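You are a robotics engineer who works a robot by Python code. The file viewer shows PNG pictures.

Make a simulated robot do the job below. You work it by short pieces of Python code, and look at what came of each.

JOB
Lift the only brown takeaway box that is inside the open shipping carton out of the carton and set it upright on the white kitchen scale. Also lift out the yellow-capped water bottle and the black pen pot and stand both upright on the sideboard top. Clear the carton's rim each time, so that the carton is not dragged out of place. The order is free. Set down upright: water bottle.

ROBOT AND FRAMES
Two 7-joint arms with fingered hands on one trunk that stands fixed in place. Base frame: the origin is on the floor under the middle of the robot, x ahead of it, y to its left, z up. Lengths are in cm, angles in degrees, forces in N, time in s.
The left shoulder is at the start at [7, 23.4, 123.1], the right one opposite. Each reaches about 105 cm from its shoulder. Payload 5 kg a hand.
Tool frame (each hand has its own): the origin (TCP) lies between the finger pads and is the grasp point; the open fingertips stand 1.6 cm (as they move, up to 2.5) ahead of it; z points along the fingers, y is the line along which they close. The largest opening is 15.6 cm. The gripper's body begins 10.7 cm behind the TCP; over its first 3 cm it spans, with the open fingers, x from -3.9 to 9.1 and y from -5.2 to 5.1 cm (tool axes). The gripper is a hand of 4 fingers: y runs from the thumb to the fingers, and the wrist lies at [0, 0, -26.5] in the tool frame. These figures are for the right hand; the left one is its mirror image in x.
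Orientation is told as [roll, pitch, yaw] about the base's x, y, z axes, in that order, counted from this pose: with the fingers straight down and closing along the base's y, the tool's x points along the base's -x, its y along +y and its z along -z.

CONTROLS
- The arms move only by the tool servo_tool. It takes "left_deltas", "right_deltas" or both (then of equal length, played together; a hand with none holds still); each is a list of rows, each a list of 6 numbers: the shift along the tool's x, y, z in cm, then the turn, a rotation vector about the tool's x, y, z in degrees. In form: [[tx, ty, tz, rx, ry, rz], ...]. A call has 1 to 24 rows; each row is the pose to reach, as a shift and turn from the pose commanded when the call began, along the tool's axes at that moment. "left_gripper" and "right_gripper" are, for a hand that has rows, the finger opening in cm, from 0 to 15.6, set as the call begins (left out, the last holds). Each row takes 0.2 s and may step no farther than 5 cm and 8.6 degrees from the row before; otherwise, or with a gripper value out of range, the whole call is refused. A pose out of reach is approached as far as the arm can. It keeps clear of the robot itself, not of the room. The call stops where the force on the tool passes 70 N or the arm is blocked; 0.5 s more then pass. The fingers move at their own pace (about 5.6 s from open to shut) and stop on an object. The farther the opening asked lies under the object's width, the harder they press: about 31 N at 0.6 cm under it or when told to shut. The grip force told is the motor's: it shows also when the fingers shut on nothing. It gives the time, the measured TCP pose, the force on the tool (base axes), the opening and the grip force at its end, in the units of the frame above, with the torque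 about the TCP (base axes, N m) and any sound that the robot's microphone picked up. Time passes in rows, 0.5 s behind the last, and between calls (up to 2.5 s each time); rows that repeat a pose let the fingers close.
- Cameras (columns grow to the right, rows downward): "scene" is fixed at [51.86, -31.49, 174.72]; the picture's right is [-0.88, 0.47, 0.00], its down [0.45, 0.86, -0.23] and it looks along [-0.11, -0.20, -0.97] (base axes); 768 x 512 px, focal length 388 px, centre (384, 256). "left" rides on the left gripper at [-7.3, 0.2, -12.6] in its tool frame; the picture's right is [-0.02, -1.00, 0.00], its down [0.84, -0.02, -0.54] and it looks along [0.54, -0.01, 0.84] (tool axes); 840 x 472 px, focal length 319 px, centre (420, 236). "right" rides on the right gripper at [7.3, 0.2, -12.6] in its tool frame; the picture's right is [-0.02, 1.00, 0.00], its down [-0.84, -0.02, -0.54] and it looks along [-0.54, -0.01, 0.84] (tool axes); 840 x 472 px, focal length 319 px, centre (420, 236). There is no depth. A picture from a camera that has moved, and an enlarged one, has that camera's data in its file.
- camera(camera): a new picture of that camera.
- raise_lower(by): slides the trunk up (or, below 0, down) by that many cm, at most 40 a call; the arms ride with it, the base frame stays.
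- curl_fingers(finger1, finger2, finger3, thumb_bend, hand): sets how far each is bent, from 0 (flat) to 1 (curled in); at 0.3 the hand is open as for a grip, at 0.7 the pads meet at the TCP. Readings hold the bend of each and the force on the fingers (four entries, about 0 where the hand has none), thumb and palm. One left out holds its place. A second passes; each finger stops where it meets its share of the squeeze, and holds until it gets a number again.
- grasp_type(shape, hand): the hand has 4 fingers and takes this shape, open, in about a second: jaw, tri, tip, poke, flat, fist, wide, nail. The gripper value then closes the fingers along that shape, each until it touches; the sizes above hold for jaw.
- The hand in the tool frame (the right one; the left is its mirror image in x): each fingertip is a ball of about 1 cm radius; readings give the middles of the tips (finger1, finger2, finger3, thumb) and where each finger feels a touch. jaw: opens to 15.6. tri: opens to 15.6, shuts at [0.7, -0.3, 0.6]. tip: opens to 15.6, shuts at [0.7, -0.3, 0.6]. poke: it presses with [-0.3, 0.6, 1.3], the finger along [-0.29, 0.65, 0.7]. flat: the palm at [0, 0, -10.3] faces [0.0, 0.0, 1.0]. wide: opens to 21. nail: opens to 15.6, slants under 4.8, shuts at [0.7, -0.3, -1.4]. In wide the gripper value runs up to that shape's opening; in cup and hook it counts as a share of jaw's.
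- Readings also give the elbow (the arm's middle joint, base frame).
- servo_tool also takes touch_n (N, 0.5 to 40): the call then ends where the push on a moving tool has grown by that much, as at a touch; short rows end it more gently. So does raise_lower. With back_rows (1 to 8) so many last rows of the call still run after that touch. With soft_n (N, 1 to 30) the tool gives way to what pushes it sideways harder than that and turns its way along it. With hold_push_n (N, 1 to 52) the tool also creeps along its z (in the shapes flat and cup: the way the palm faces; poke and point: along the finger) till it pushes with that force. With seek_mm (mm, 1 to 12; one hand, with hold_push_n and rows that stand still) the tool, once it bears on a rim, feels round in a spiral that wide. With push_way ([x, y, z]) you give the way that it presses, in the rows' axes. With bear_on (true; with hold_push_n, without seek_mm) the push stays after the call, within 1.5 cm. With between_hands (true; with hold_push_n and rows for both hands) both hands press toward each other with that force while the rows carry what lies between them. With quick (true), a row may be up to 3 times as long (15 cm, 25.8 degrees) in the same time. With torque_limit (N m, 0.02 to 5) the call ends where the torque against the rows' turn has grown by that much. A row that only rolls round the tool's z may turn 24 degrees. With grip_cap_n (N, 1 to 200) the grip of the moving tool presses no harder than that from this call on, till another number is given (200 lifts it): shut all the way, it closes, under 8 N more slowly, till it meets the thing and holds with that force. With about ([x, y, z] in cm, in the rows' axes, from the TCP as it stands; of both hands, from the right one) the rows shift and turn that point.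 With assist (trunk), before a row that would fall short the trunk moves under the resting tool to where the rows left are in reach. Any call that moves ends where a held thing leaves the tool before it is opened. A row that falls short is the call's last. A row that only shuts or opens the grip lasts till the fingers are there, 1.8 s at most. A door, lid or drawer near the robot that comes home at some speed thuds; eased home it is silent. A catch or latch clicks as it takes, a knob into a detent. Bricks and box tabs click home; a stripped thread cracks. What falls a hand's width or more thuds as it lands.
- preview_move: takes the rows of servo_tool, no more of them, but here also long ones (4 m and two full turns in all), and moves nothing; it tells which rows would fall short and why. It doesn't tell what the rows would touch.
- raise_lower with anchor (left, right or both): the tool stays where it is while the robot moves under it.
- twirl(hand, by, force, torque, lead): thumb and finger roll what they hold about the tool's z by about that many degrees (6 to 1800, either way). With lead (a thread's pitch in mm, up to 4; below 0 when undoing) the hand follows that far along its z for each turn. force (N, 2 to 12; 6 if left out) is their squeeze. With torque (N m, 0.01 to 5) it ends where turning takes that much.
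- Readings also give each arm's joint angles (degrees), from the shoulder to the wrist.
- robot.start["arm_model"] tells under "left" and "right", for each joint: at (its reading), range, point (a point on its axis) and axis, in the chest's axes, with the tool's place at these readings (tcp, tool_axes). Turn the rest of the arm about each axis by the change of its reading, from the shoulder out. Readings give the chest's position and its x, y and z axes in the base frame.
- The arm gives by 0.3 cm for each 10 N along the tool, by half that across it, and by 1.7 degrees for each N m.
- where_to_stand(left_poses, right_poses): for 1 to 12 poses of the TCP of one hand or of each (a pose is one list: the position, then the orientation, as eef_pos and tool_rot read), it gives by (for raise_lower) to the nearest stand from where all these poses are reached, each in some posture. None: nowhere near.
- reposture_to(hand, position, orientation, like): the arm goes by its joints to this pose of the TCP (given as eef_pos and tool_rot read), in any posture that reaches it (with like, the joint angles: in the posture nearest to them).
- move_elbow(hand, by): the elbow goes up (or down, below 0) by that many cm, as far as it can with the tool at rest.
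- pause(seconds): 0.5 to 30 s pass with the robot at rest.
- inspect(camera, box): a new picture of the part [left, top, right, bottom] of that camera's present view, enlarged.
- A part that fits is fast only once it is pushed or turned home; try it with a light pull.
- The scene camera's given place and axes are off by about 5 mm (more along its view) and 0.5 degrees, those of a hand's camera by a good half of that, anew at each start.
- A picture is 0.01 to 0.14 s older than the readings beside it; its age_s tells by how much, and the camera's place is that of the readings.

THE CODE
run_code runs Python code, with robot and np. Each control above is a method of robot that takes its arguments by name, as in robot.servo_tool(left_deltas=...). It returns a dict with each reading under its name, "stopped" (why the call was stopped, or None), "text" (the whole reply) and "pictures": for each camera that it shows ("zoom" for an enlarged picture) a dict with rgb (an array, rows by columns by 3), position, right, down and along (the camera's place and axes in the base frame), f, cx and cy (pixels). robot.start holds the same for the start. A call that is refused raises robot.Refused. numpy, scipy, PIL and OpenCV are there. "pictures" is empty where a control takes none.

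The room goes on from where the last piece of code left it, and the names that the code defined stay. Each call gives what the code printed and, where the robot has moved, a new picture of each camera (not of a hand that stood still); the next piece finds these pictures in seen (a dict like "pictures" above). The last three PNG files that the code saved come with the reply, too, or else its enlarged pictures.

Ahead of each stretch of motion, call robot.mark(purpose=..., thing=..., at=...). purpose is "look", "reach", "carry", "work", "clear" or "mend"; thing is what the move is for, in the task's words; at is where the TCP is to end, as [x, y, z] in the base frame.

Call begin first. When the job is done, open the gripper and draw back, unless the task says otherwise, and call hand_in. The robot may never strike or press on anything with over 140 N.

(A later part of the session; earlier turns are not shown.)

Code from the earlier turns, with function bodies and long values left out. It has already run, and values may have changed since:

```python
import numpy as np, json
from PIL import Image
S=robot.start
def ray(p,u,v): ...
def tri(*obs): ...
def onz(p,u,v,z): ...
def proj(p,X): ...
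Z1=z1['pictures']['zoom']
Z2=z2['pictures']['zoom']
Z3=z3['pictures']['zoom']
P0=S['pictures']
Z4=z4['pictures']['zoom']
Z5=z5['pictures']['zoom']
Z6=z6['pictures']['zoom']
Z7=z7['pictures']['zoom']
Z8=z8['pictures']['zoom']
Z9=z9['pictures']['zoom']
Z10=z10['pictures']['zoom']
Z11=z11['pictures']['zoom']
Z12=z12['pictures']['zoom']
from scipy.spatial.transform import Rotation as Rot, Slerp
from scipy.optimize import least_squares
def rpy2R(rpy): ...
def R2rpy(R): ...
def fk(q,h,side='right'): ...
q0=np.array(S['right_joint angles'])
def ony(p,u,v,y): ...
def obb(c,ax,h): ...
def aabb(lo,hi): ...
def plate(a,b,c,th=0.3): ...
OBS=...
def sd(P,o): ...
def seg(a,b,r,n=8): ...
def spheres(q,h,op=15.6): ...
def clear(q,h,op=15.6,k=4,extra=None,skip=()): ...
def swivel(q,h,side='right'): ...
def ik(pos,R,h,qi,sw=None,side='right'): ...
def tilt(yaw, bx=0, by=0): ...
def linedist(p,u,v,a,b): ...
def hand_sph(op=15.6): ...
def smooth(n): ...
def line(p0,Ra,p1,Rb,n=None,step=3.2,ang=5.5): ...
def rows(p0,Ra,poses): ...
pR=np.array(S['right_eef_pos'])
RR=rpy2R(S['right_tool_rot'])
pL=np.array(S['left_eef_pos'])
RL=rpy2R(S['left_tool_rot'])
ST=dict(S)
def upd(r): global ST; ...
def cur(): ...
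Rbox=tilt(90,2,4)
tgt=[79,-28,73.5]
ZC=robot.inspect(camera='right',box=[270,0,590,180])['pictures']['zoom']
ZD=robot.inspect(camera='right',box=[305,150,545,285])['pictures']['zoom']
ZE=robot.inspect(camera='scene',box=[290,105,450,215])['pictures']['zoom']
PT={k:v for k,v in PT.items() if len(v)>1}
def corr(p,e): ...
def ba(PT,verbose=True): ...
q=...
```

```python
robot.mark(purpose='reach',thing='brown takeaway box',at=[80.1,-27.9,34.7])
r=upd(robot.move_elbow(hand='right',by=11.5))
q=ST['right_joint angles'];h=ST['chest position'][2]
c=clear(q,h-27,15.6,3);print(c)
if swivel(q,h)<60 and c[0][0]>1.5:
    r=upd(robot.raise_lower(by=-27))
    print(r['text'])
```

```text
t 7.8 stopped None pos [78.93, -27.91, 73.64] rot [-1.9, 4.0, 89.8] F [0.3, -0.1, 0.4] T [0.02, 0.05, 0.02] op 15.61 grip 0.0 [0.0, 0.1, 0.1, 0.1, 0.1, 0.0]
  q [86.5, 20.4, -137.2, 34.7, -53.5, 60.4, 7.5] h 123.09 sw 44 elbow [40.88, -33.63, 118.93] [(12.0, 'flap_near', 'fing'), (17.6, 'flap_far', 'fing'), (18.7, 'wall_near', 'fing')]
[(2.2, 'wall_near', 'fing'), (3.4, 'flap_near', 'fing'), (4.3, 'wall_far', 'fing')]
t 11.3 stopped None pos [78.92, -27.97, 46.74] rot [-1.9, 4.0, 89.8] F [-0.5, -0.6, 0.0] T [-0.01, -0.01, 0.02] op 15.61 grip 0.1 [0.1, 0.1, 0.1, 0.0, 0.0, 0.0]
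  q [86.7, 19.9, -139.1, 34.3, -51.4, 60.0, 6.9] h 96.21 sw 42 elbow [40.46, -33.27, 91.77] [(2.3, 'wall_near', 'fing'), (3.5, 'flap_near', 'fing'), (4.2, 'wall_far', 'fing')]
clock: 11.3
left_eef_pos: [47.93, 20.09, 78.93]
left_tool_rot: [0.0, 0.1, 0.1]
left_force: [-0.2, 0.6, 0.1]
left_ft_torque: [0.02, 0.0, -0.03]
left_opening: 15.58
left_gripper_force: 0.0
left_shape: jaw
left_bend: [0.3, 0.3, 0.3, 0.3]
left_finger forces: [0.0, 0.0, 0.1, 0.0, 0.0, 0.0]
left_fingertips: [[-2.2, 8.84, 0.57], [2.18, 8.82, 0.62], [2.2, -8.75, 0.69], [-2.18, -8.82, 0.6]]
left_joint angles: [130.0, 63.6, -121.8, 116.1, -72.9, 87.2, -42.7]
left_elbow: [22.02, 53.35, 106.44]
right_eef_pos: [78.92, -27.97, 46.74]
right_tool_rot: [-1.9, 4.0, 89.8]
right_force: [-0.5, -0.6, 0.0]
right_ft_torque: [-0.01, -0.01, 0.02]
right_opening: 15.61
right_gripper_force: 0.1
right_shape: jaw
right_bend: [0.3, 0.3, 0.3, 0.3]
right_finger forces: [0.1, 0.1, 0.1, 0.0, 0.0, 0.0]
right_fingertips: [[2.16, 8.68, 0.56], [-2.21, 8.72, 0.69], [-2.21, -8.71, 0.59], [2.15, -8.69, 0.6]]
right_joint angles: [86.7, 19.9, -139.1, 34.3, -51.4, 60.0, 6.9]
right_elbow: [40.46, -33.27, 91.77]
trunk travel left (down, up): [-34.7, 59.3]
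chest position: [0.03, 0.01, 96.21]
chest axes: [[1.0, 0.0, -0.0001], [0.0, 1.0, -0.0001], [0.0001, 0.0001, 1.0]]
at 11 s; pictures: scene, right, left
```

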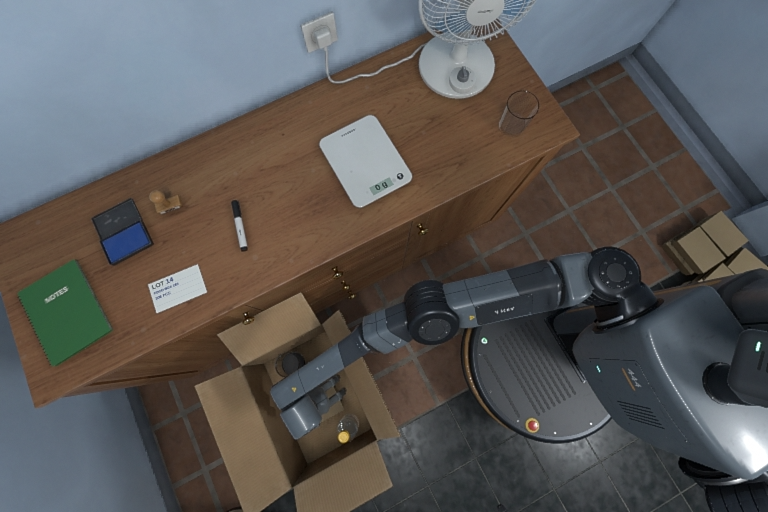

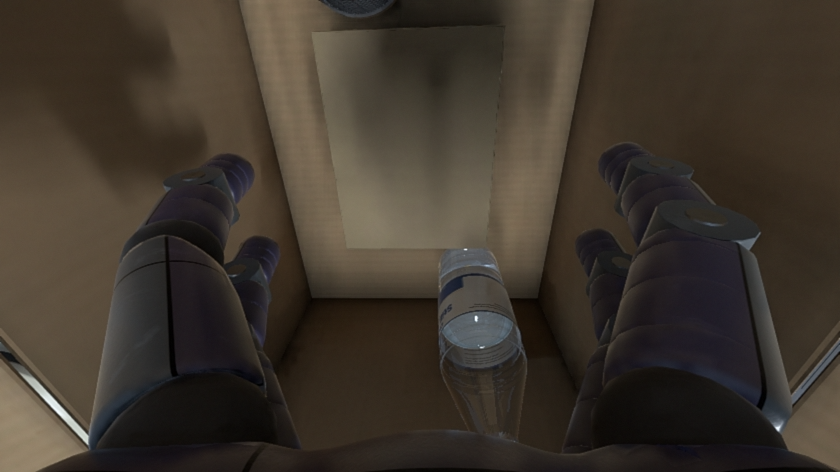

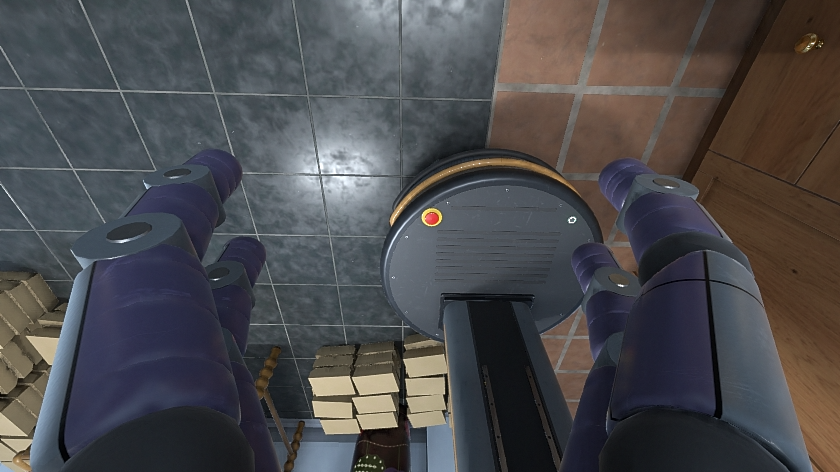

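```python
V2=seen['right']
ZF=robot.inspect(camera='right',box=[290,0,530,135])['pictures']['zoom']
ZG=robot.inspect(camera='right',box=[290,220,560,372])['pictures']['zoom']
```

```text
at 11 s; pictures: 037_zoom.png, 038_zoom.png
```

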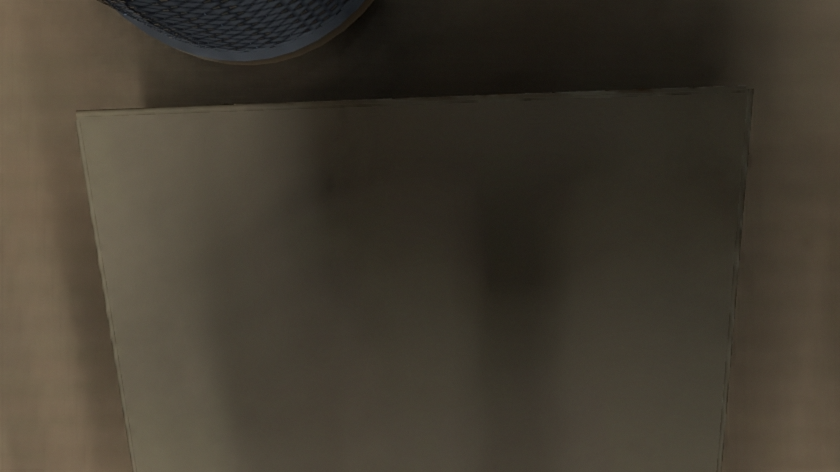

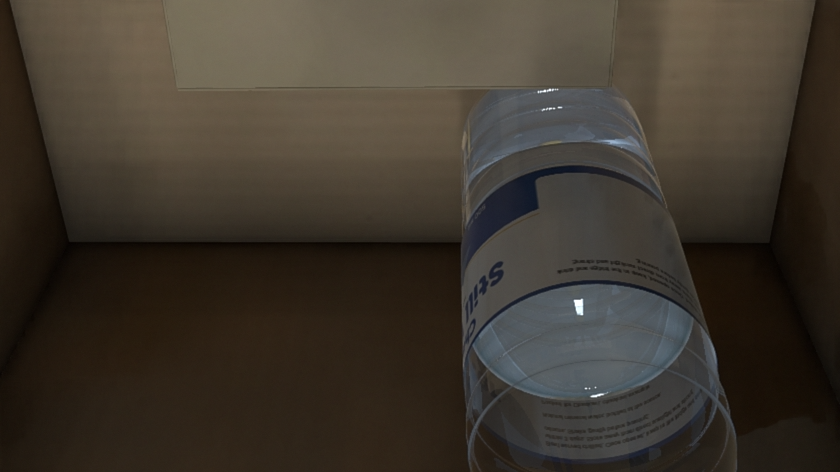

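```python
PT['box far-'].append(('r',ZF,76,110));PT['box near-'].append(('r',ZF,754,86))
PT['box far+'].append(('r',ZG,176,90));PT['box near+'].append(('r',ZG,613,88))
PT['floor far+'].append(('r',ZG,69,241));PT['floor near+']=[('r',ZD,671,195),('r',ZG,770,243)]
E,D=ba(PT)
```

```text
chi2 22.3 dof 64
[[-0.07  0.26  0.69 -0.08 -0.43 -0.34]
 [-0.24  0.16 -0.19  0.09 -0.14  0.02]
 [ 0.05 -0.23  0.02  0.09 -0.07  0.  ]]
box far- [ 86.36 -36.12  35.75] [0.13 0.12 0.28]
box near- [ 73.93 -36.12  35.72] [0.1  0.09 0.28]
box far+ [ 86.41 -19.68  35.76] [0.13 0.12 0.28]
box near+ [ 73.95 -19.67  35.78] [0.1  0.1  0.27]
cap [ 74.89 -14.43  51.98] [0.11 0.11 0.32]
floor far+ [93.5  -9.41 30.19] [0.17 0.2  0.35]
rim far+ [93.57 -9.23 52.56] [0.21 0.26 0.44]
rim near+ [66.37 -9.34 52.83] [0.1 0.1 0.3]
rim far- [ 93.37 -46.34  52.86] [0.36 0.19 0.65]
rim near- [ 66.52 -46.59  52.77] [0.16 0.14 0.46]
nf- [ 59.14 -46.39  64.66] [0.13 0.12 0.37]
nf+ [59.21 -9.55 64.77] [0.12 0.16 0.38]
c1 [ 96.95 -71.49  80.  ] [0.3  0.22 0.31]
c2 [ 84.37 -70.63  80.  ] [0.25 0.19 0.31]
c3 [ 84.86 -63.11  80.  ] [0.24 0.17 0.31]
c4 [ 97.45 -63.98  80.  ] [0.29 0.2  0.31]
spot [ 71.01 -65.65  80.  ] [0.19 0.16 0.31]
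spot2 [ 48.22 -80.19  80.  ] [0.17 0.21 0.32]
scale spot [ 39.75 -74.45  81.76] [0.15 0.24 0.39]
scale spot2 [ 38.68 -67.47  81.76] [0.13 0.19 0.39]
T [ 29.29 -67.44  81.85] [0.18 0.24 0.4 ]
g [ 33.81 -67.14  81.76] [0.16 0.22 0.39]
floor near+ [66.4  -9.32 30.1 ] [0.17 0.29 0.45]
at 11 s; pictures: none, as the robot has not moved
```

```python
Rbox=tilt(90,4,6)
pc,Rc=np.array(tgt,float)+[0,0,-26.9],tilt(90,2,4)
p,R=cur()
r=upd(robot.servo_tool(right_deltas=rows(p,R,line(p,R,[80.1,-27.8,45.9],Rbox,3))))
q=ST['right_joint angles'];h=ST['chest position'][2];dz=34.5-ST['right_eef_pos'][2]
c=clear(q,h+dz,15.6,3);print(dz,c)
if c[0][0]>0.7:
    r=upd(robot.raise_lower(by=dz,touch_n=6))
```

```text
t 12.2 stopped None pos [80.02, -27.48, 45.66] rot [-3.9, 5.8, 90.0] F [-0.2, 0.8, 0.1] T [-0.02, 0.01, -0.01] op 15.61 grip 0.0 [0.0, 0.1, 0.0, 0.0, 0.1, 0.0]
  q [84.4, 18.8, -135.3, 31.7, -56.7, 59.2, 8.1] h 96.11 sw 45 elbow [40.74, -32.31, 90.39] [(3.2, 'wall_far', 'fing'), (3.4, 'wall_near', 'fing'), (4.6, 'flap_near', 'fing')]
-11.159999999999997 [(1.3, 'flap_near', 'fore'), (3.2, 'wall_far', 'fing'), (3.4, 'wall_near', 'fing')]
t 19.6 stopped None pos [79.98, -27.72, 34.69] rot [-3.9, 5.7, 90.0] F [-0.6, -0.4, 1.0] T [0.0, -0.01, -0.03] op 15.61 grip 0.0 [0.0, 0.0, 0.0, 0.0, 0.0, 0.0]
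  q [84.0, 18.8, -134.7, 31.2, -57.2, 59.3, 8.0] h 85.15 sw 46 elbow [40.68, -32.38, 79.49] [(1.3, 'flap_near', 'fore'), (3.1, 'wall_far', 'fing'), (3.5, 'wall_near', 'fing')]
at 20 s; pictures: scene, right, left
```

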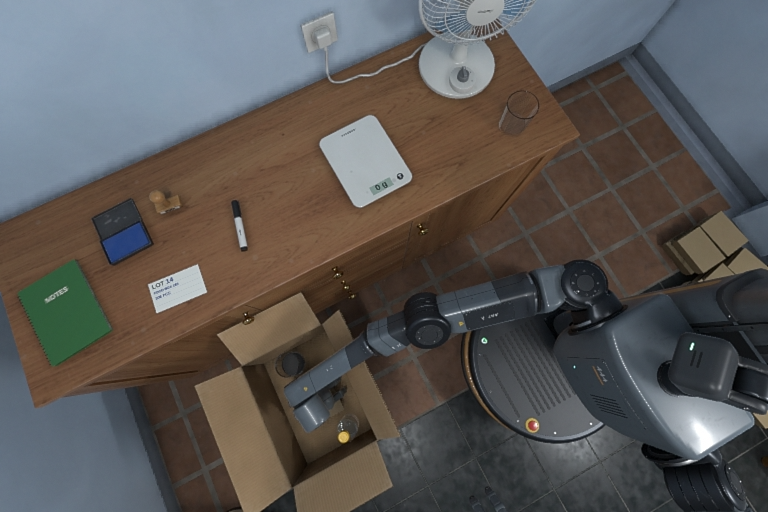

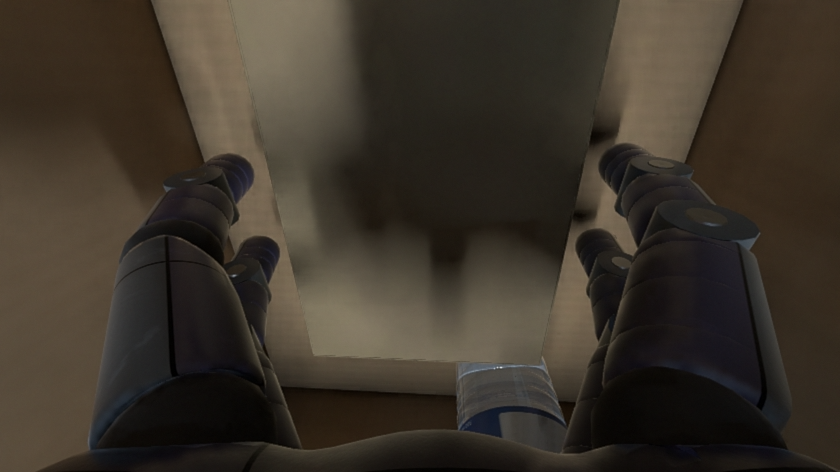

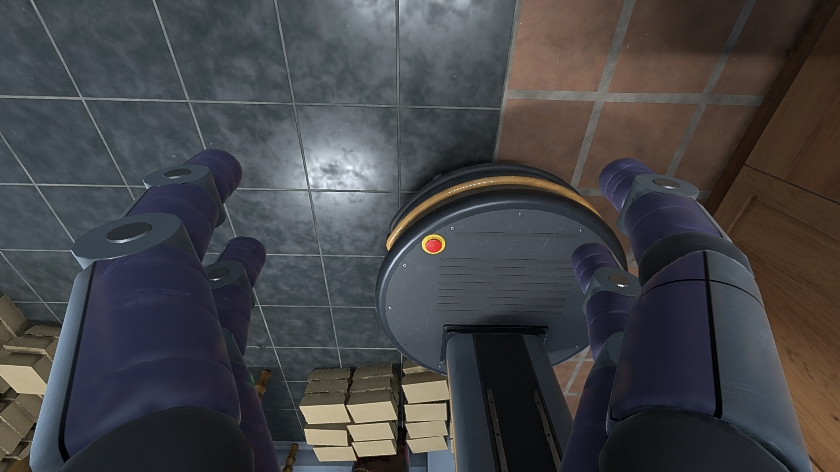

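```python
V3=seen['right']
r=upd(robot.servo_tool(right_deltas=[[0]*6],right_gripper=10.5,grip_cap_n=14))
print(r['text'])
```

```text
t 20.9 stopped None pos [79.98, -27.71, 34.71] rot [-3.9, 5.7, 90.0] F [0.2, 0.3, 0.1] T [-0.04, 0.0, -0.02] op 11.85 grip 14.1 [11.0, 10.8, 12.2, 0.1, 9.2, 0.0]
  q [84.1, 18.8, -134.8, 31.3, -57.3, 59.3, 8.1] h 85.15 sw 46 elbow [40.45, -32.67, 78.96] [(1.4, 'flap_near', 'fore'), (4.8, 'wall_far', 'fing'), (5.0, 'wall_near', 'fing')]
clock: 20.9
left_eef_pos: [47.91, 19.98, 67.57]
left_tool_rot: [0.0, 0.1, 0.1]
left_force: [-0.4, -0.1, 0.0]
left_mean force: [0.1, 0.01, -0.05]
left_ft_torque: [0.01, -0.03, 0.02]
left_opening: 15.58
left_gripper_force: 0.1
left_shape: jaw
left_bend: [0.3, 0.3, 0.3, 0.3]
left_finger forces: [0.0, 0.1, 0.1, 0.0, 0.1, 0.0]
left_fingertips: [[-2.2, 8.84, 0.57], [2.18, 8.82, 0.62], [2.2, -8.75, 0.69], [-2.18, -8.82, 0.6]]
left_joint angles: [130.3, 63.5, -122.3, 116.2, -72.8, 87.0, -42.7]
left_elbow: [22.06, 53.63, 95.4]
right_eef_pos: [79.98, -27.71, 34.71]
right_tool_rot: [-3.9, 5.7, 90.0]
right_force: [0.2, 0.3, 0.1]
right_mean force: [0.1, -0.15, 0.12]
right_ft_torque: [-0.04, 0.0, -0.02]
right_opening: 11.85
right_gripper_force: 14.1
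right_shape: jaw
right_bend: [0.41, 0.41, 0.4, 0.39]
right_finger forces: [11.0, 10.8, 12.2, 0.1, 9.2, 0.0]
right_fingertips: [[2.19, 6.66, 0.65], [-2.27, 6.6, 0.73], [-2.23, -6.8, 0.61], [2.23, -6.96, 0.71]]
right_touch: [[2.23, 5.92, 0.61], [-2.25, 5.92, 0.63], [-2.25, -6.2, 0.52], [2.19, -6.4, -0.39]]
right_joint angles: [84.1, 18.8, -134.8, 31.3, -57.3, 59.3, 8.1]
right_elbow: [40.45, -32.67, 78.96]
right joints allow a turn about the tool's z of: [160.0, -180.0]
trunk travel left (down, up): [-23.5, 70.5]
chest position: [0.07, 0.05, 85.15]
chest axes: [[1.0, 0.0, -0.0001], [0.0, 1.0, -0.0001], [0.0001, 0.0001, 1.0]]
at 21 s; pictures: scene, right
```

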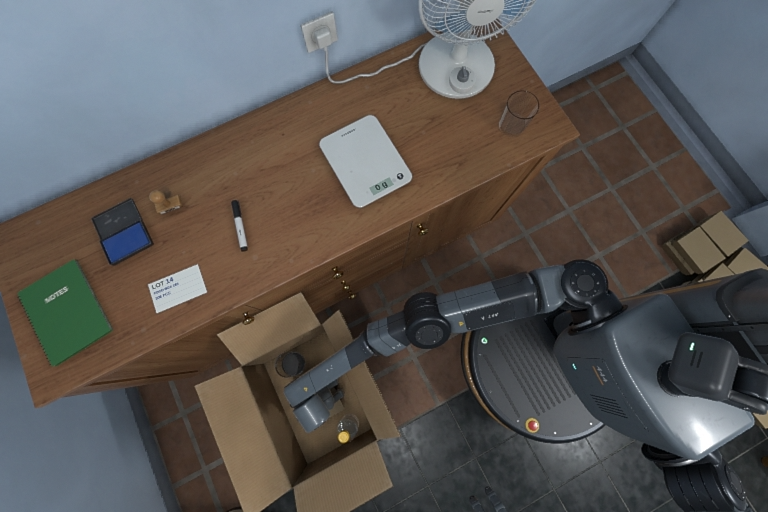

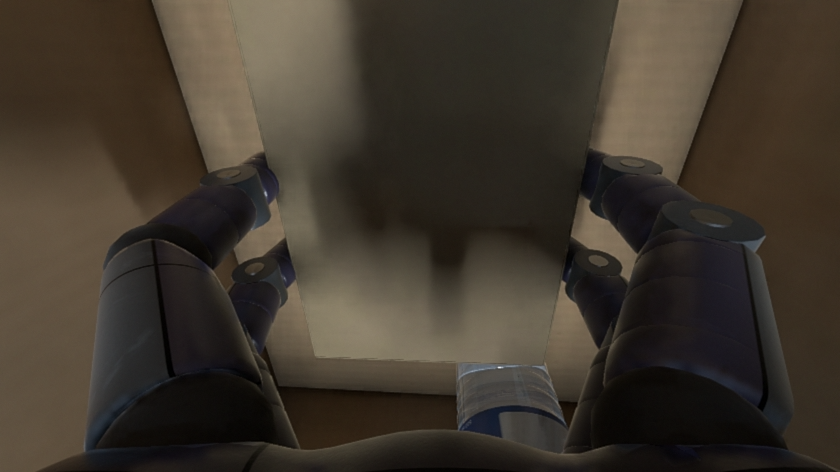

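```python
V4=seen['right'];pg_box,Rg_box=cur()
robot.mark(purpose='carry',thing='brown takeaway box',at=[35.5,-77.5,86.2])
r=upd(robot.raise_lower(by=38))
def jac(q,h,side='right'):
    p,R,pts,axs,_=fk(q,h,side);return p,R,np.vstack([np.cross(axs,p-pts).T/100,axs.T])
def follow(q,h,path,sub=4,side='right',W=np.ones(7)):
    q=np.array(q,float);out=[]
    for pt,Rt in path:
        for k in range(sub+1):
            p,R,J=jac(q,h,side);e=np.r_[(pt-p)/100,Rot.from_matrix(Rt@R.T).as_rotvec()]/max(1,sub-k)
            q=q+np.degrees(W*(J.T@np.linalg.solve((J*W)@J.T+1e-5*np.eye(6),e)))
        out.append(q.copy())
    return out
print(follow(q0,123,line(pR,RR,tgt,tilt(90,2,4),18))[-1].round())
print(follow(S['left_joint angles'],123,line(pL,RL,[48,20,106],RL,18),side='left')[-1].round())
```

```text
t 26.6 stopped None pos [80.04, -27.78, 72.59] rot [-3.8, 5.7, 90.0] F [-0.5, 0.5, -0.8] T [0.02, -0.01, -0.02] op 11.76 grip 13.4 [11.8, 11.5, 13.0, 0.1, 10.3, 0.1]
  q [84.0, 19.0, -134.3, 31.5, -57.8, 59.4, 8.2] h 123.03 sw 46 elbow [40.48, -32.48, 117.1] [(13.6, 'flap_near', 'fing'), (16.9, 'flap_far', 'fing'), (17.5, 'wall_near', 'fing')]
[-93. 160.  41.  34. -52.  60.   7.]
[ 130.   63. -122.  116.  -72.   87.  -43.]
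at 27 s; pictures: scene, right, left
```

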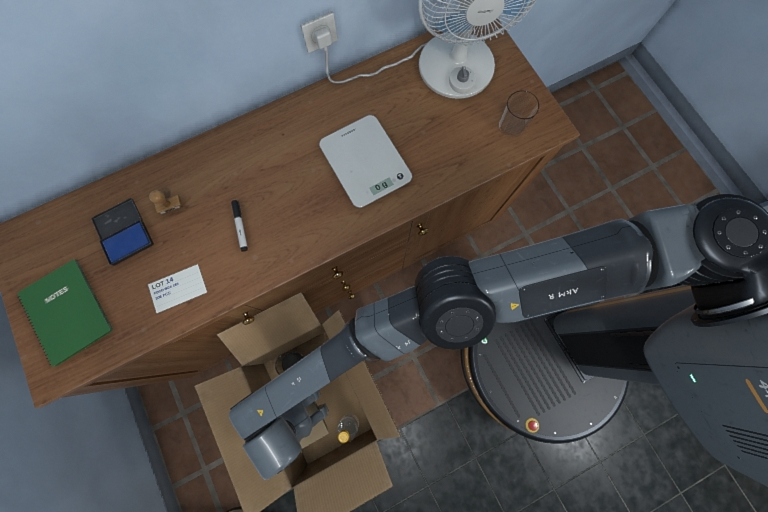

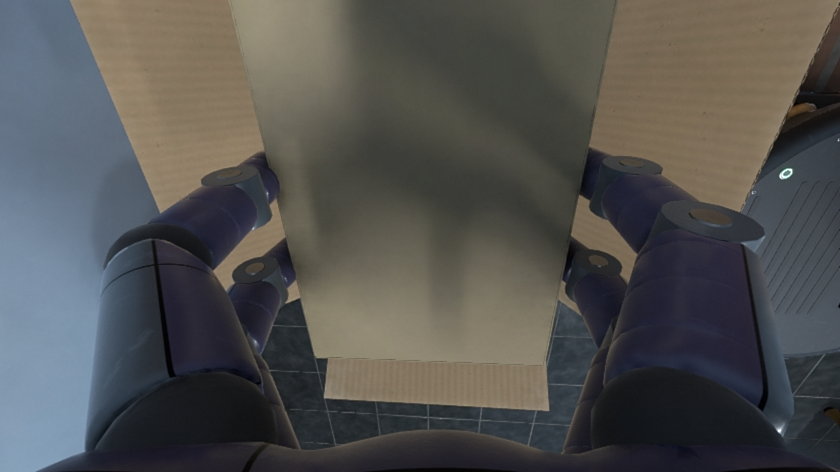

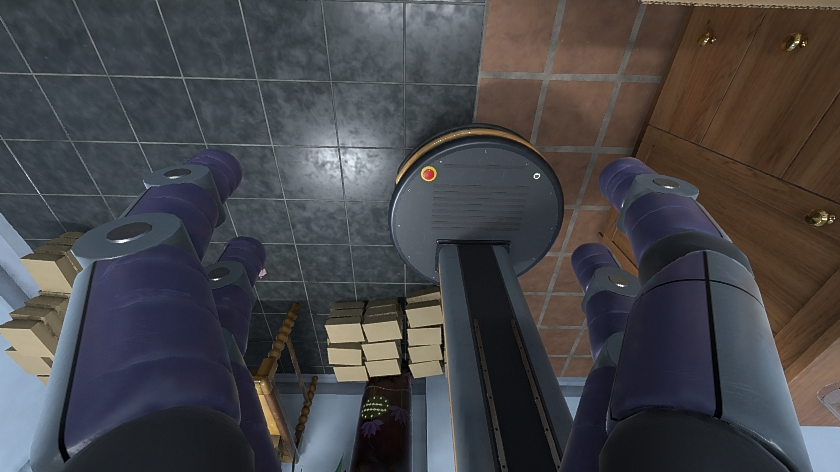

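```python
ZEc=corr(ZE,E['s'])
edges={'+x':[(153,195),(305,460)],'-x':[(415,63),(575,316)],'back':[(166,153),(372,50)],'front':[(355,470),(562,357)]}
for k,v in edges.items(): print(k,[onz(ZEc,*p,81.8) for p in v])
print('disp back',onz(ZEc,380,386,81.8),onz(ZEc,474,336,81.8),'T back',onz(ZEc,517,317,81.8))
def Rz(a): return Rot.from_euler('z',a,degrees=True).as_matrix()
def bez(ctrl,Ra,Rb,n,r0=0.,r1=1.):
    from math import comb
    C=np.array(ctrl,float);m=len(C)-1;t=np.linspace(0,1,400)
    B=sum(comb(m,i)*np.outer(t**i*(1-t)**(m-i),C[i]) for i in range(m+1))
    L=np.r_[0,np.cumsum(np.linalg.norm(np.diff(B,axis=0),axis=1))];rv=Rot.from_matrix(Rb@Ra.T).as_rotvec();out=[]
    for s in smooth(n):
        p=np.array([np.interp(s*L[-1],L,B[:,k]) for k in range(3)])
        out.append((p,Rot.from_rotvec(rv*np.clip((s-r0)/(r1-r0),0,1)).as_matrix()@Ra))
    return out
def check(path,op,held=None,skip=(),show=True):
    h=ST['chest position'][2];qs=follow(ST['right_joint angles'],h,path);w=[]
    for (p,R),q in zip(path,qs):
        ex=[('held',p+R@c,r) for c,r in held] if held else None
        c=clear(q,h,op,2,ex,skip);w.append(c[0])
        if show: print(p.round(1),q.round(),round(swivel(q,h)),c)
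    p,R=cur();rw=np.array([[0]*6]+rows(p,R,path));d=np.diff(rw,axis=0)
    print('max step',np.linalg.norm(d[:,:3],axis=1).max().round(2),np.linalg.norm(d[:,3:],axis=1).max().round(2),'worst',min(w),'end q',qs[-1].round(),round(swivel(qs[-1],h)))
    return qs
box_pts=[(Rg_box.T@(np.array([x,y,z])-pg_box),0.) for x in np.linspace(73.9,86.4,5) for y in np.linspace(-36.1,-19.7,6) for z in (30.2,35.8)]
box_c=Rg_box.T@(np.array([80.1,-27.88,30.25])-pg_box)
Rpl=Rz(-90+1)@Rg_box
ppl=np.array([35.45,-77.8,81.8])-Rpl@box_c;print(ppl)
p,R=cur()
path=bez([p,p+[-6,-3,22],[55,-55,96],ppl+[2,3,12],ppl+[0,0,2]],R,Rpl,24,0,0.92)
qs=check(path,11.8,box_pts)
```

```text
+x [array([ 43.81, -84.44,  81.8 ]), array([ 43.25, -66.37,  81.8 ])]
-x [array([ 27. , -85. ,  81.8]), array([ 26.32, -67.02,  81.8 ])]
back [array([ 42.05, -86.46,  81.8 ]), array([ 28.8 , -86.88,  81.8 ])]
front [array([ 41.11, -64.61,  81.8 ]), array([ 28.1 , -65.22,  81.8 ])]
disp back [ 37.71 -68.32  81.8 ] [ 31.8  -68.55  81.8 ] T back [ 29.18 -68.45  81.8 ]
[ 35.61787982 -77.67705137  86.26      ]
[ 79.9 -27.8  72.9] [  84.   19. -134.   32.  -58.   60.    9.] 46 [(13.7, 'flap_near', 'fing'), (15.9, 'flap_far', 'held')]
[ 79.6 -28.   74. ] [  86.   20. -135.   35.  -58.   60.   11.] 46 [(14.0, 'flap_near', 'fing'), (16.7, 'flap_far', 'held')]
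[ 79.1 -28.4  75.6] [  89.   22. -135.   39.  -59.   60.   15.] 47 [(14.2, 'flap_near', 'held'), (17.3, 'knob', 'held')]
[ 78.1 -29.1  77.8] [  93.   25. -136.   45.  -60.   61.   20.] 47 [(14.3, 'flap_near', 'held'), (16.9, 'knob', 'held')]
[ 76.8 -30.3  80.5] [  98.   29. -137.   51.  -62.   62.   25.] 48 [(14.6, 'flap_near', 'held'), (16.0, 'sb_top', 'held')]
[ 74.8 -32.2  83.4] [ 104.   33. -139.   58.  -63.   63.   31.] 48 [(13.7, 'sb_top', 'held'), (15.0, 'sb_body', 'held')]
[ 72.4 -34.6  86. ] [ 109.   38. -141.   65.  -65.   64.   37.] 50 [(11.0, 'sb_top', 'held'), (12.3, 'sb_body', 'held')]
[ 69.9 -37.4  88.2] [ 114.   43. -143.   71.  -67.   66.   42.] 51 [(8.6, 'sb_top', 'held'), (10.0, 'sb_body', 'held')]
[ 67.3 -40.3  90. ] [ 119.   49. -145.   75.  -68.   67.   46.] 53 [(7.1, 'sb_top', 'held'), (8.3, 'sb_body', 'held')]
[ 64.6 -43.3  91.4] [ 125.   54. -148.   79.  -71.   69.   50.] 56 [(6.8, 'sb_top', 'held'), (7.6, 'sb_body', 'held')]
[ 61.9 -46.5  92.6] [ 130.   59. -151.   83.  -73.   72.   53.] 59 [(7.7, 'sb_top', 'held'), (8.0, 'sb_body', 'held')]
[ 59.1 -49.7  93.5] [ 136.   65. -154.   85.  -77.   75.   56.] 63 [(8.6, 'sb_top', 'held'), (8.9, 'sb_body', 'held')]
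[ 56.3 -52.9  94.1] [ 142.   72. -157.   87.  -81.   78.   59.] 69 [(9.3, 'sb_top', 'held'), (9.6, 'sb_body', 'held')]
[ 53.6 -56.2  94.6] [ 150.   80. -159.   88.  -87.   84.   61.] 77 [(8.8, 'scale', 'held'), (9.8, 'sb_top', 'held')]
[ 50.8 -59.5  94.9] [ 158.   91. -159.   88.  -97.   93.   62.] 90 [(8.4, 'scale', 'held'), (9.7, 'lamp', 'elbow')]
[ 48.  -62.8  95. ] [ 159.  102. -150.   88. -107.  101.   61.] 103 [(8.5, 'lamp', 'elbow'), (8.5, 'scale', 'held')]
[ 45.2 -66.1  94.8] [ 156.  107. -142.   87. -113.  105.   60.] 110 [(7.1, 'lamp', 'elbow'), (8.3, 'scale', 'held')]
[ 42.4 -69.3  94.3] [ 154.  111. -136.   86. -117.  107.   59.] 115 [(6.0, 'lamp', 'elbow'), (7.8, 'scale', 'held')]
[ 40.  -72.3  93.5] [ 152.  114. -132.   84. -120.  107.   59.] 117 [(5.3, 'lamp', 'elbow'), (7.0, 'scale', 'held')]
[ 38.  -74.6  92.3] [ 151.  116. -129.   81. -122.  107.   58.] 119 [(4.1, 'lamp', 'fore'), (5.8, 'scale', 'held')]
[ 36.7 -76.2  90.9] [ 150.  117. -128.   80. -123.  105.   56.] 119 [(3.2, 'lamp', 'fore'), (4.4, 'scale', 'held')]
[ 36.  -77.2  89.5] [ 149.  118. -128.   79. -124.  104.   54.] 119 [(2.5, 'lamp', 'fore'), (3.0, 'scale', 'held')]
[ 35.7 -77.6  88.6] [ 149.  118. -128.   78. -124.  103.   54.] 119 [(2.1, 'scale', 'held'), (2.2, 'lamp', 'fore')]
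[ 35.6 -77.7  88.3] [ 149.  119. -129.   78. -124.  102.   53.] 118 [(1.8, 'scale', 'held'), (2.2, 'lamp', 'fore')]
max step 4.32 5.37 worst (1.8, 'scale', 'held') end q [ 149.  119. -129.   78. -124.  102.   53.] 118
at 27 s; pictures: none, as the robot has not moved
```

```python
ZH=robot.inspect(camera='scene',box=[380,0,590,140])['pictures']['zoom']
ZI=robot.inspect(camera='scene',box=[220,330,400,450])['pictures']['zoom']
Image.fromarray(P0['left']['rgb'][300:472,700:840]).resize((560,688),Image.LANCZOS).save('fanleft.png')
Image.fromarray(ZH['rgb']).save('fan.png');Image.fromarray(ZI['rgb']).save('held.png')
```

```text
at 27 s; pictures: fanleft.png, fan.png, held.png
```

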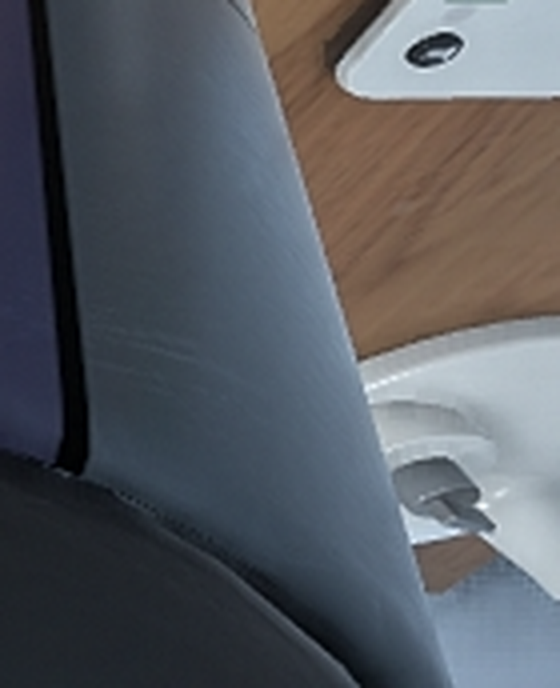

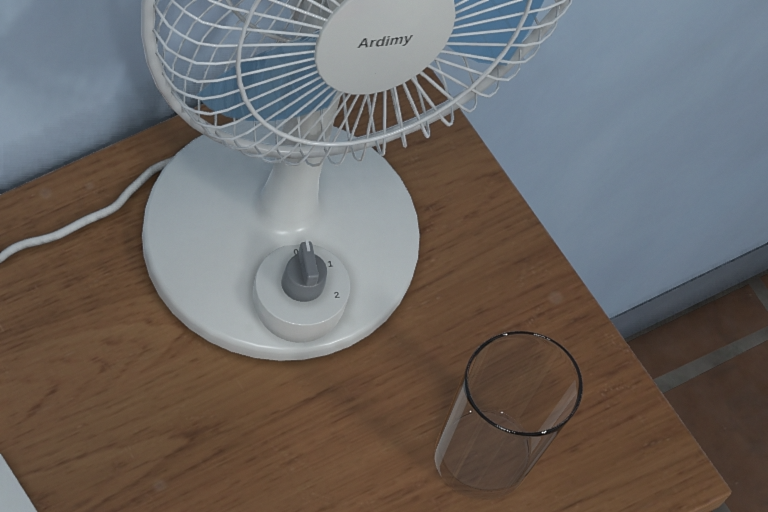

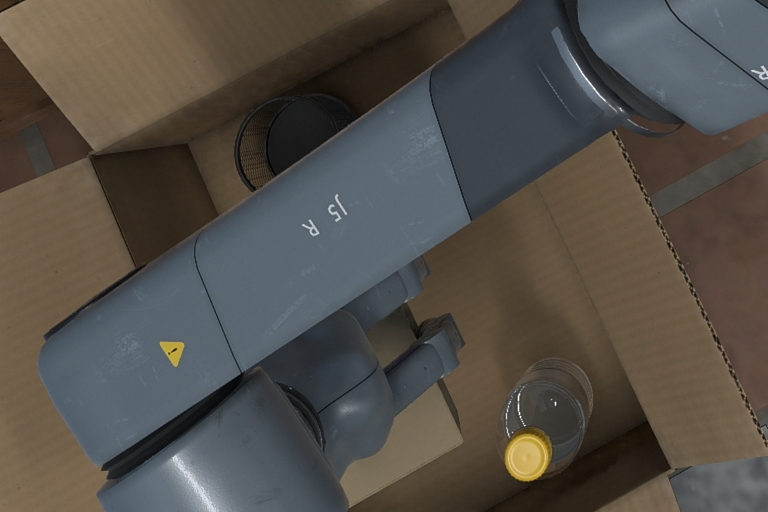

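```python
ZHc=corr(ZH,E['s'])
print('base c',onz(ZHc,281,232,82),'edge',onz(ZHc,143,235,81.5),onz(ZHc,285,358,80.5),'knob',onz(ZHc,302,283,86))
for z in (100,104,108,112): print('hub',onz(ZHc,385,35,z),'cage left',onz(ZHc,143,5,z),'cage right',onz(ZHc,572,0,z))
print('glass base',onz(ZHc,484,447,80),[onz(ZHc,523,383,z) for z in (90,92,94)])
OBS['lamp']=aabb([-18,-104,80],[12,-79,123]);OBS['glass']=aabb([-11,-71.5,80],[-3,-63.5,94])
q=np.array([149,119,-129,78,-124,102,53.])
for sw in (140,130,120,110,100,90):
    q,e=ik(ppl,Rpl,123,q,sw);print(sw,q.round(),round(e,2),fk(q,123)[2][3].round(),clear(q,123,11.8,2,skip=('scale','sb_top','sb_body')))
q=np.array([25,108,-26,80,-73,89,53.])
for sw in (50,60,70,80):
    q,e=ik(ppl,Rpl,123,q,sw);print(sw,q.round(),round(e,2),fk(q,123)[2][3].round(),clear(q,123,11.8,2,skip=('scale','sb_top','sb_body')))
```

```text
base c [ -0.21 -89.74  82.  ] edge [  8.86 -94.66  81.5 ] [  4.12 -81.07  80.5 ] knob [  2.84 -82.85  86.  ]
hub [ -2.91 -87.75 100.  ] cage left [  9.42 -96.82 100.  ] cage right [-14.69 -84.55 100.  ]
hub [ 6.00e-02 -8.47e+01  1.04e+02] cage left [ 11.72 -93.28 104.  ] cage right [-11.08 -81.68 104.  ]
hub [  3.03 -81.66 108.  ] cage left [ 14.02 -89.75 108.  ] cage right [ -7.48 -78.81 108.  ]
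hub [  5.99 -78.62 112.  ] cage left [ 16.32 -86.21 112.  ] cage right [ -3.87 -75.94 112.  ]
glass base [ -5.41 -68.07  80.  ] [array([ -4.11, -67.04,  90.  ]), array([ -2.77, -66.19,  92.  ]), array([ -1.44, -65.34,  94.  ])]
140 [ 168.  130. -129.   79. -145.  110.   45.] 0.0 [  5. -52. 102.] [(8.3, 'lamp', 'fore'), (9.7, 'glass', 'upper')]
130 [ 160.  125. -131.   78. -136.  106.   49.] 0.0 [  3. -53. 105.] [(7.1, 'lamp', 'fore'), (9.5, 'glass', 'upper')]
120 [ 152.  120. -131.   77. -126.  101.   53.] 0.0 [  1. -55. 108.] [(6.1, 'lamp', 'fore'), (10.7, 'glass', 'upper')]
110 [ 141.  116. -129.   76. -118.   96.   56.] 0.0 [  1. -56. 112.] [(5.3, 'lamp', 'fore'), (13.0, 'glass', 'upper')]
100 [ 129.  111. -125.   76. -109.   91.   58.] 0.0 [  0. -57. 115.] [(4.7, 'lamp', 'fore'), (15.9, 'glass', 'upper')]
90 [ 112.  107. -117.   75. -101.   86.   59.] 0.0 [  0. -58. 119.] [(4.4, 'lamp', 'fore'), (16.8, 'wall', 'wrist')]
50 [ 21. 109. -59.  76. -67.  64.  57.] 0.0 [  5. -57. 132.] [(6.2, 'lamp', 'fore'), (16.9, 'wall', 'wrist')]
60 [ 40. 106. -69.  75. -76.  69.  59.] 0.0 [  3. -58. 129.] [(5.3, 'lamp', 'fore'), (16.8, 'wall', 'wrist')]
70 [ 64. 105. -85.  75. -85.  75.  60.] 0.0 [  2. -58. 126.] [(4.7, 'lamp', 'fore'), (16.8, 'wall', 'wrist')]
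80 [  90.  105. -103.   75.  -93.   80.   60.] 0.0 [  1. -58. 122.] [(4.4, 'lamp', 'fore'), (16.7, 'wall', 'wrist')]
at 27 s; pictures: none, as the robot has not moved
```

```python
Rpl=Rz(-88)@Rg_box
ppl=np.array([35.15,-77.0,81.8])-Rpl@box_c
p,R=cur()
path=bez([p,p+[-6,-3,22],[55,-55,95],ppl+[2,3,11],ppl+[0,0,2]],R,Rpl,24,0,0.92)
qs=check(path,11.8,box_pts,show=False)
t=robot.preview_move(right_deltas=rows(p,R,path))['text'];print(t)
if t.startswith('every row'):
    robot.mark(purpose='carry',thing='brown takeaway box',at=ppl.round(1).tolist())
    r=upd(robot.servo_tool(right_deltas=rows(p,R,path)))
    print(ppl,R2rpy(Rpl))
```

```text
max step 4.26 5.31 worst (1.8, 'scale', 'held') end q [ 148.  119. -128.   80. -124.  103.   53.] 118
every row is in reach
right fingertips at the last pose, as now bent (base frame): [[32.7, -70.3, 87.3], [37.1, -70.1, 86.9], [37.6, -83.5, 87.9], [33.2, -83.8, 88.3]]
t 31.8 stopped None pos [35.22, -76.8, 87.94] rot [-4.1, 5.4, 2.0] F [-0.4, 0.2, -0.8] T [-0.01, 0.02, -0.01] op 11.76 grip 14.3 [11.8, 11.4, 12.9, 0.0, 10.2, 0.1]
  q [119.4, 111.1, -117.2, 79.1, -106.3, 91.1, 58.5] h 122.86 sw 97 elbow [-0.84, -57.02, 116.73] [(3.0, 'scale', 'fing'), (4.6, 'lamp', 'fore'), (4.7, 'sb_top', 'fing')]
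[ 35.3157085  -76.87414019  86.26      ] [-3.9  5.7  2. ]
at 32 s; pictures: scene, right
```

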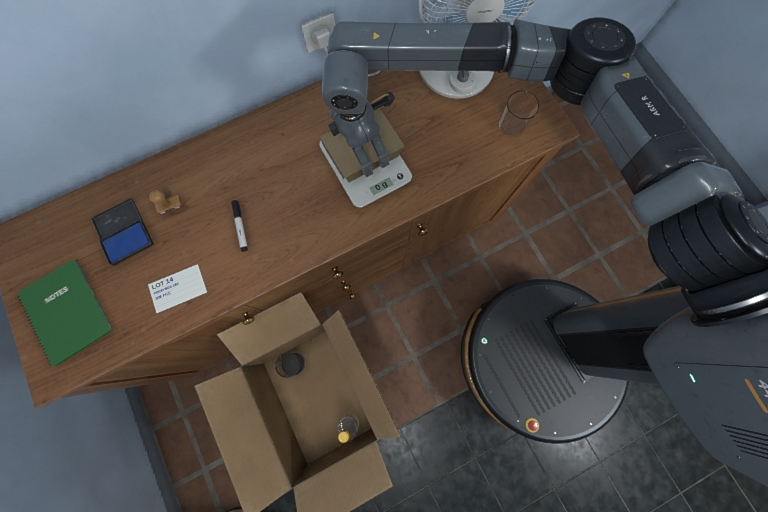

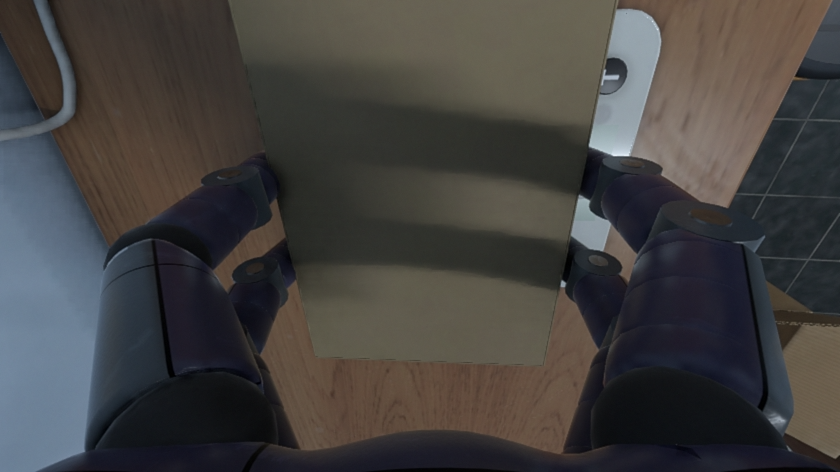

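```python
V5=seen['right']
T=onz(corr(V5,E['r']),610,77,81.9);print('T',T, tri((corr(V5,E['r']),610,77),(corr(Z5,E['s']),494,316)))
assert np.linalg.norm(T[:2]-[29.29,-67.44])<0.8
p,R=cur()
r=upd(robot.servo_tool(right_deltas=rows(p,R,[(p+[0,0,-d],R) for d in np.arange(0.3,3.01,0.3)]),touch_n=2.5))
ZJ=robot.inspect(camera='scene',box=[290,95,450,215])['pictures']['zoom']
```

```text
T [ 29.34 -67.67  81.9 ] (array([ 29.28, -67.54,  81.66]), [0.06, 0.06])
t 34.2 stopped stopped in row 10 (right hand): the force on the tool changed by as much as was asked; the commanded pose now lies on the row's line, as far along as the tool got pos [35.16, -76.91, 85.91] rot [-4.0, 5.6, 2.0] F [0.5, 0.9, 2.2] T [0.03, 0.13, -0.01] op 11.72 grip 13.4 [12.2, 12.1, 14.0, 0.1, 10.5, 0.0]
  q [118.2, 110.2, -119.8, 78.0, -105.0, 87.8, 58.9] h 122.88 sw 94 elbow [-0.3, -57.14, 116.93] [(0.8, 'scale', 'fing'), (2.5, 'sb_top', 'fing'), (2.8, 'sb_body', 'fing')]
at 34 s; pictures: scene, right, 052_zoom.png
```

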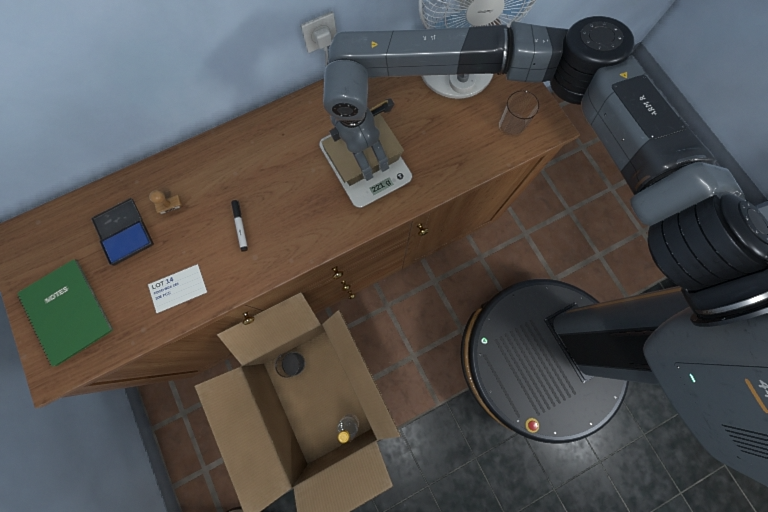

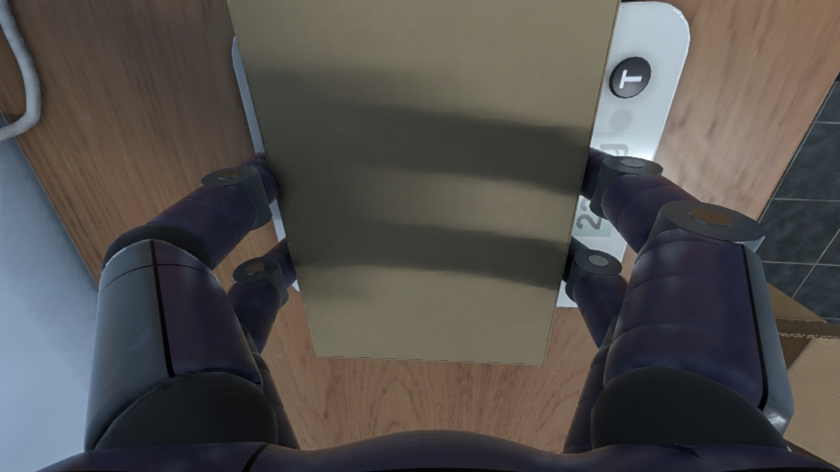

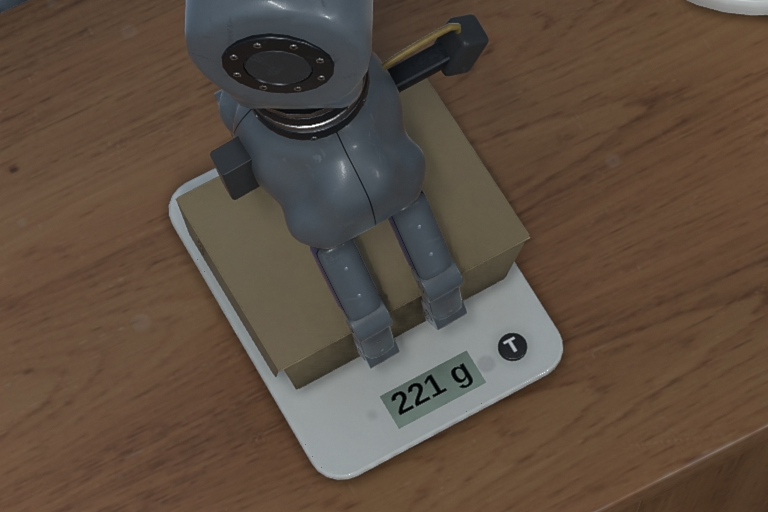

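```python
ZK=robot.inspect(camera='scene',box=[258,342,324,386])['pictures']['zoom']
def crop(p,box,s):
    l,t,rr,b=box;im=np.array(Image.fromarray(p['rgb']).crop(box).resize(((rr-l)*s,(b-t)*s),Image.BICUBIC))
    return {**p,'rgb':im,'f':p['f']*s,'cx':(p['cx']-l)*s,'cy':(p['cy']-t)*s}
def save(p,name,g=0.6): Image.fromarray((255*(p['rgb']/255.)**g).astype(np.uint8)).save(name)
Z4c=crop(Z4,(40,180,260,440),3);ZCc=crop(ZC,(190,0,430,120),4)
save(ZK,'a.png');save(Z4c,'b.png');save(ZCc,'c.png')
```

```text
at 34 s; pictures: a.png, b.png, c.png
```

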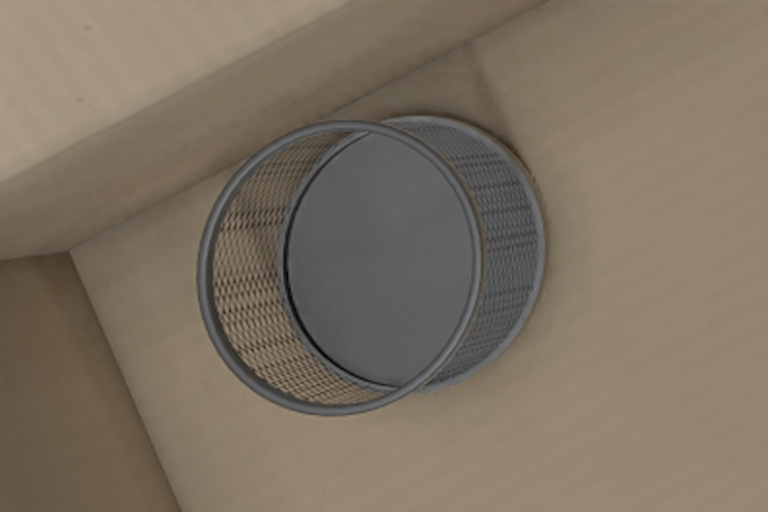

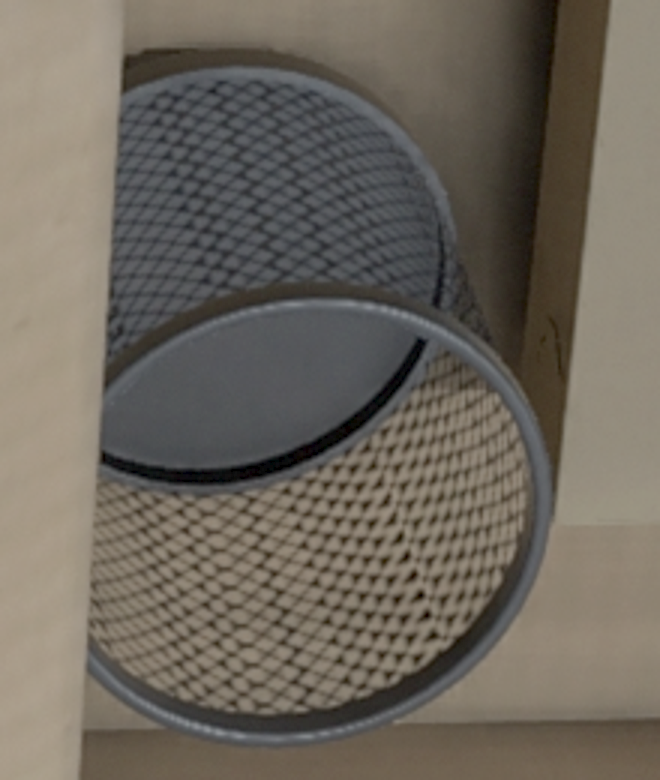

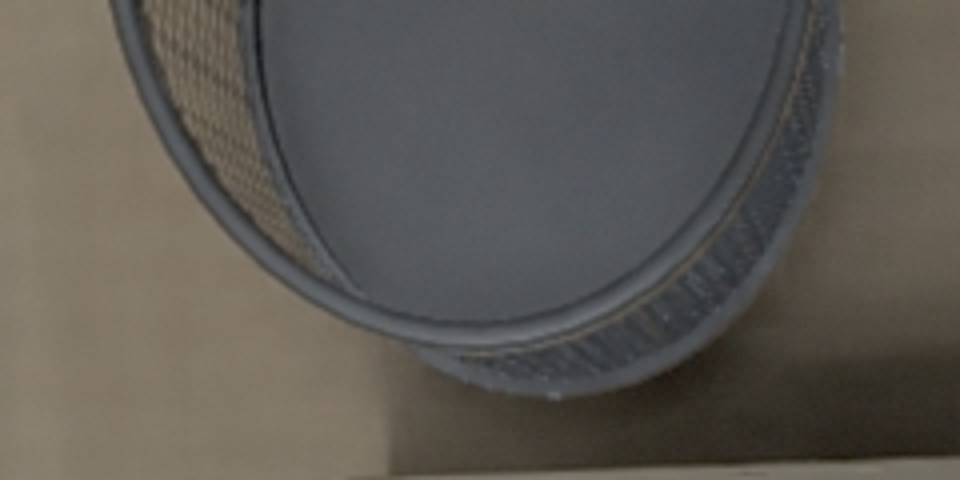

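```python
def onzr(p,u,v,z):
    o,d=ray(p,u,v);return o+d*(z-o[2])/d[2]
def fitcirc(obs,x0):
    def f(x): return [np.linalg.norm(onzr(p,u,v,x[2])[:2]-x[:2])-x[3] for p,pts in obs for u,v in pts]
    s=least_squares(f,x0);return s.x.round(2),np.abs(s.fun).max().round(2)
cs=lambda p:corr(p,E['s']);cr=lambda p:corr(p,E['r'])
rimobs=[(cs(ZK),[(205,280),(348,126),(478,255),(330,410),(243,172),(440,165),(430,372),(240,373)]),
 (cr(Z4c),[(330,302),(543,490),(280,738),(140,380),(480,355),(480,650),(120,685)]),
 (cr(ZCc),[(128,15),(210,198),(350,310),(470,335),(620,298),(735,185),(795,15)])]
print('rim',fitcirc(rimobs,[83,-41,40,4]))
print('bottom ring',fitcirc([(cs(ZK),[(420,120),(540,245),(283,262),(405,389),(505,155),(500,345)]),(cr(Z4c),[(235,74),(450,250),(200,488),(390,140),(370,425)]),(cr(ZCc),[(247,20),(285,190),(555,385),(750,280),(832,40)])],[83,-41,31,4]))
print('floor corner',onz(cs(ZK),70,250,30.3),'wall foot',onz(cs(ZK),548,0,30.3))
print('cap',tri((cs(Z11),329,316),(cr(Z12),504,321),(cr(ZD),549,312)))
```

```text
rim (array([ 83.97, -41.33,  40.12,   3.92]), np.float64(0.12))
bottom ring (array([ 84.  , -41.39,  31.31,   3.95]), np.float64(0.12))
floor corner [ 93.52 -46.38  30.3 ] wall foot [ 77.32 -46.43  30.3 ]
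cap (array([ 74.91, -14.42,  51.98]), [0.04, 0.01, 0.04])
at 34 s; pictures: none, as the robot has not moved
```

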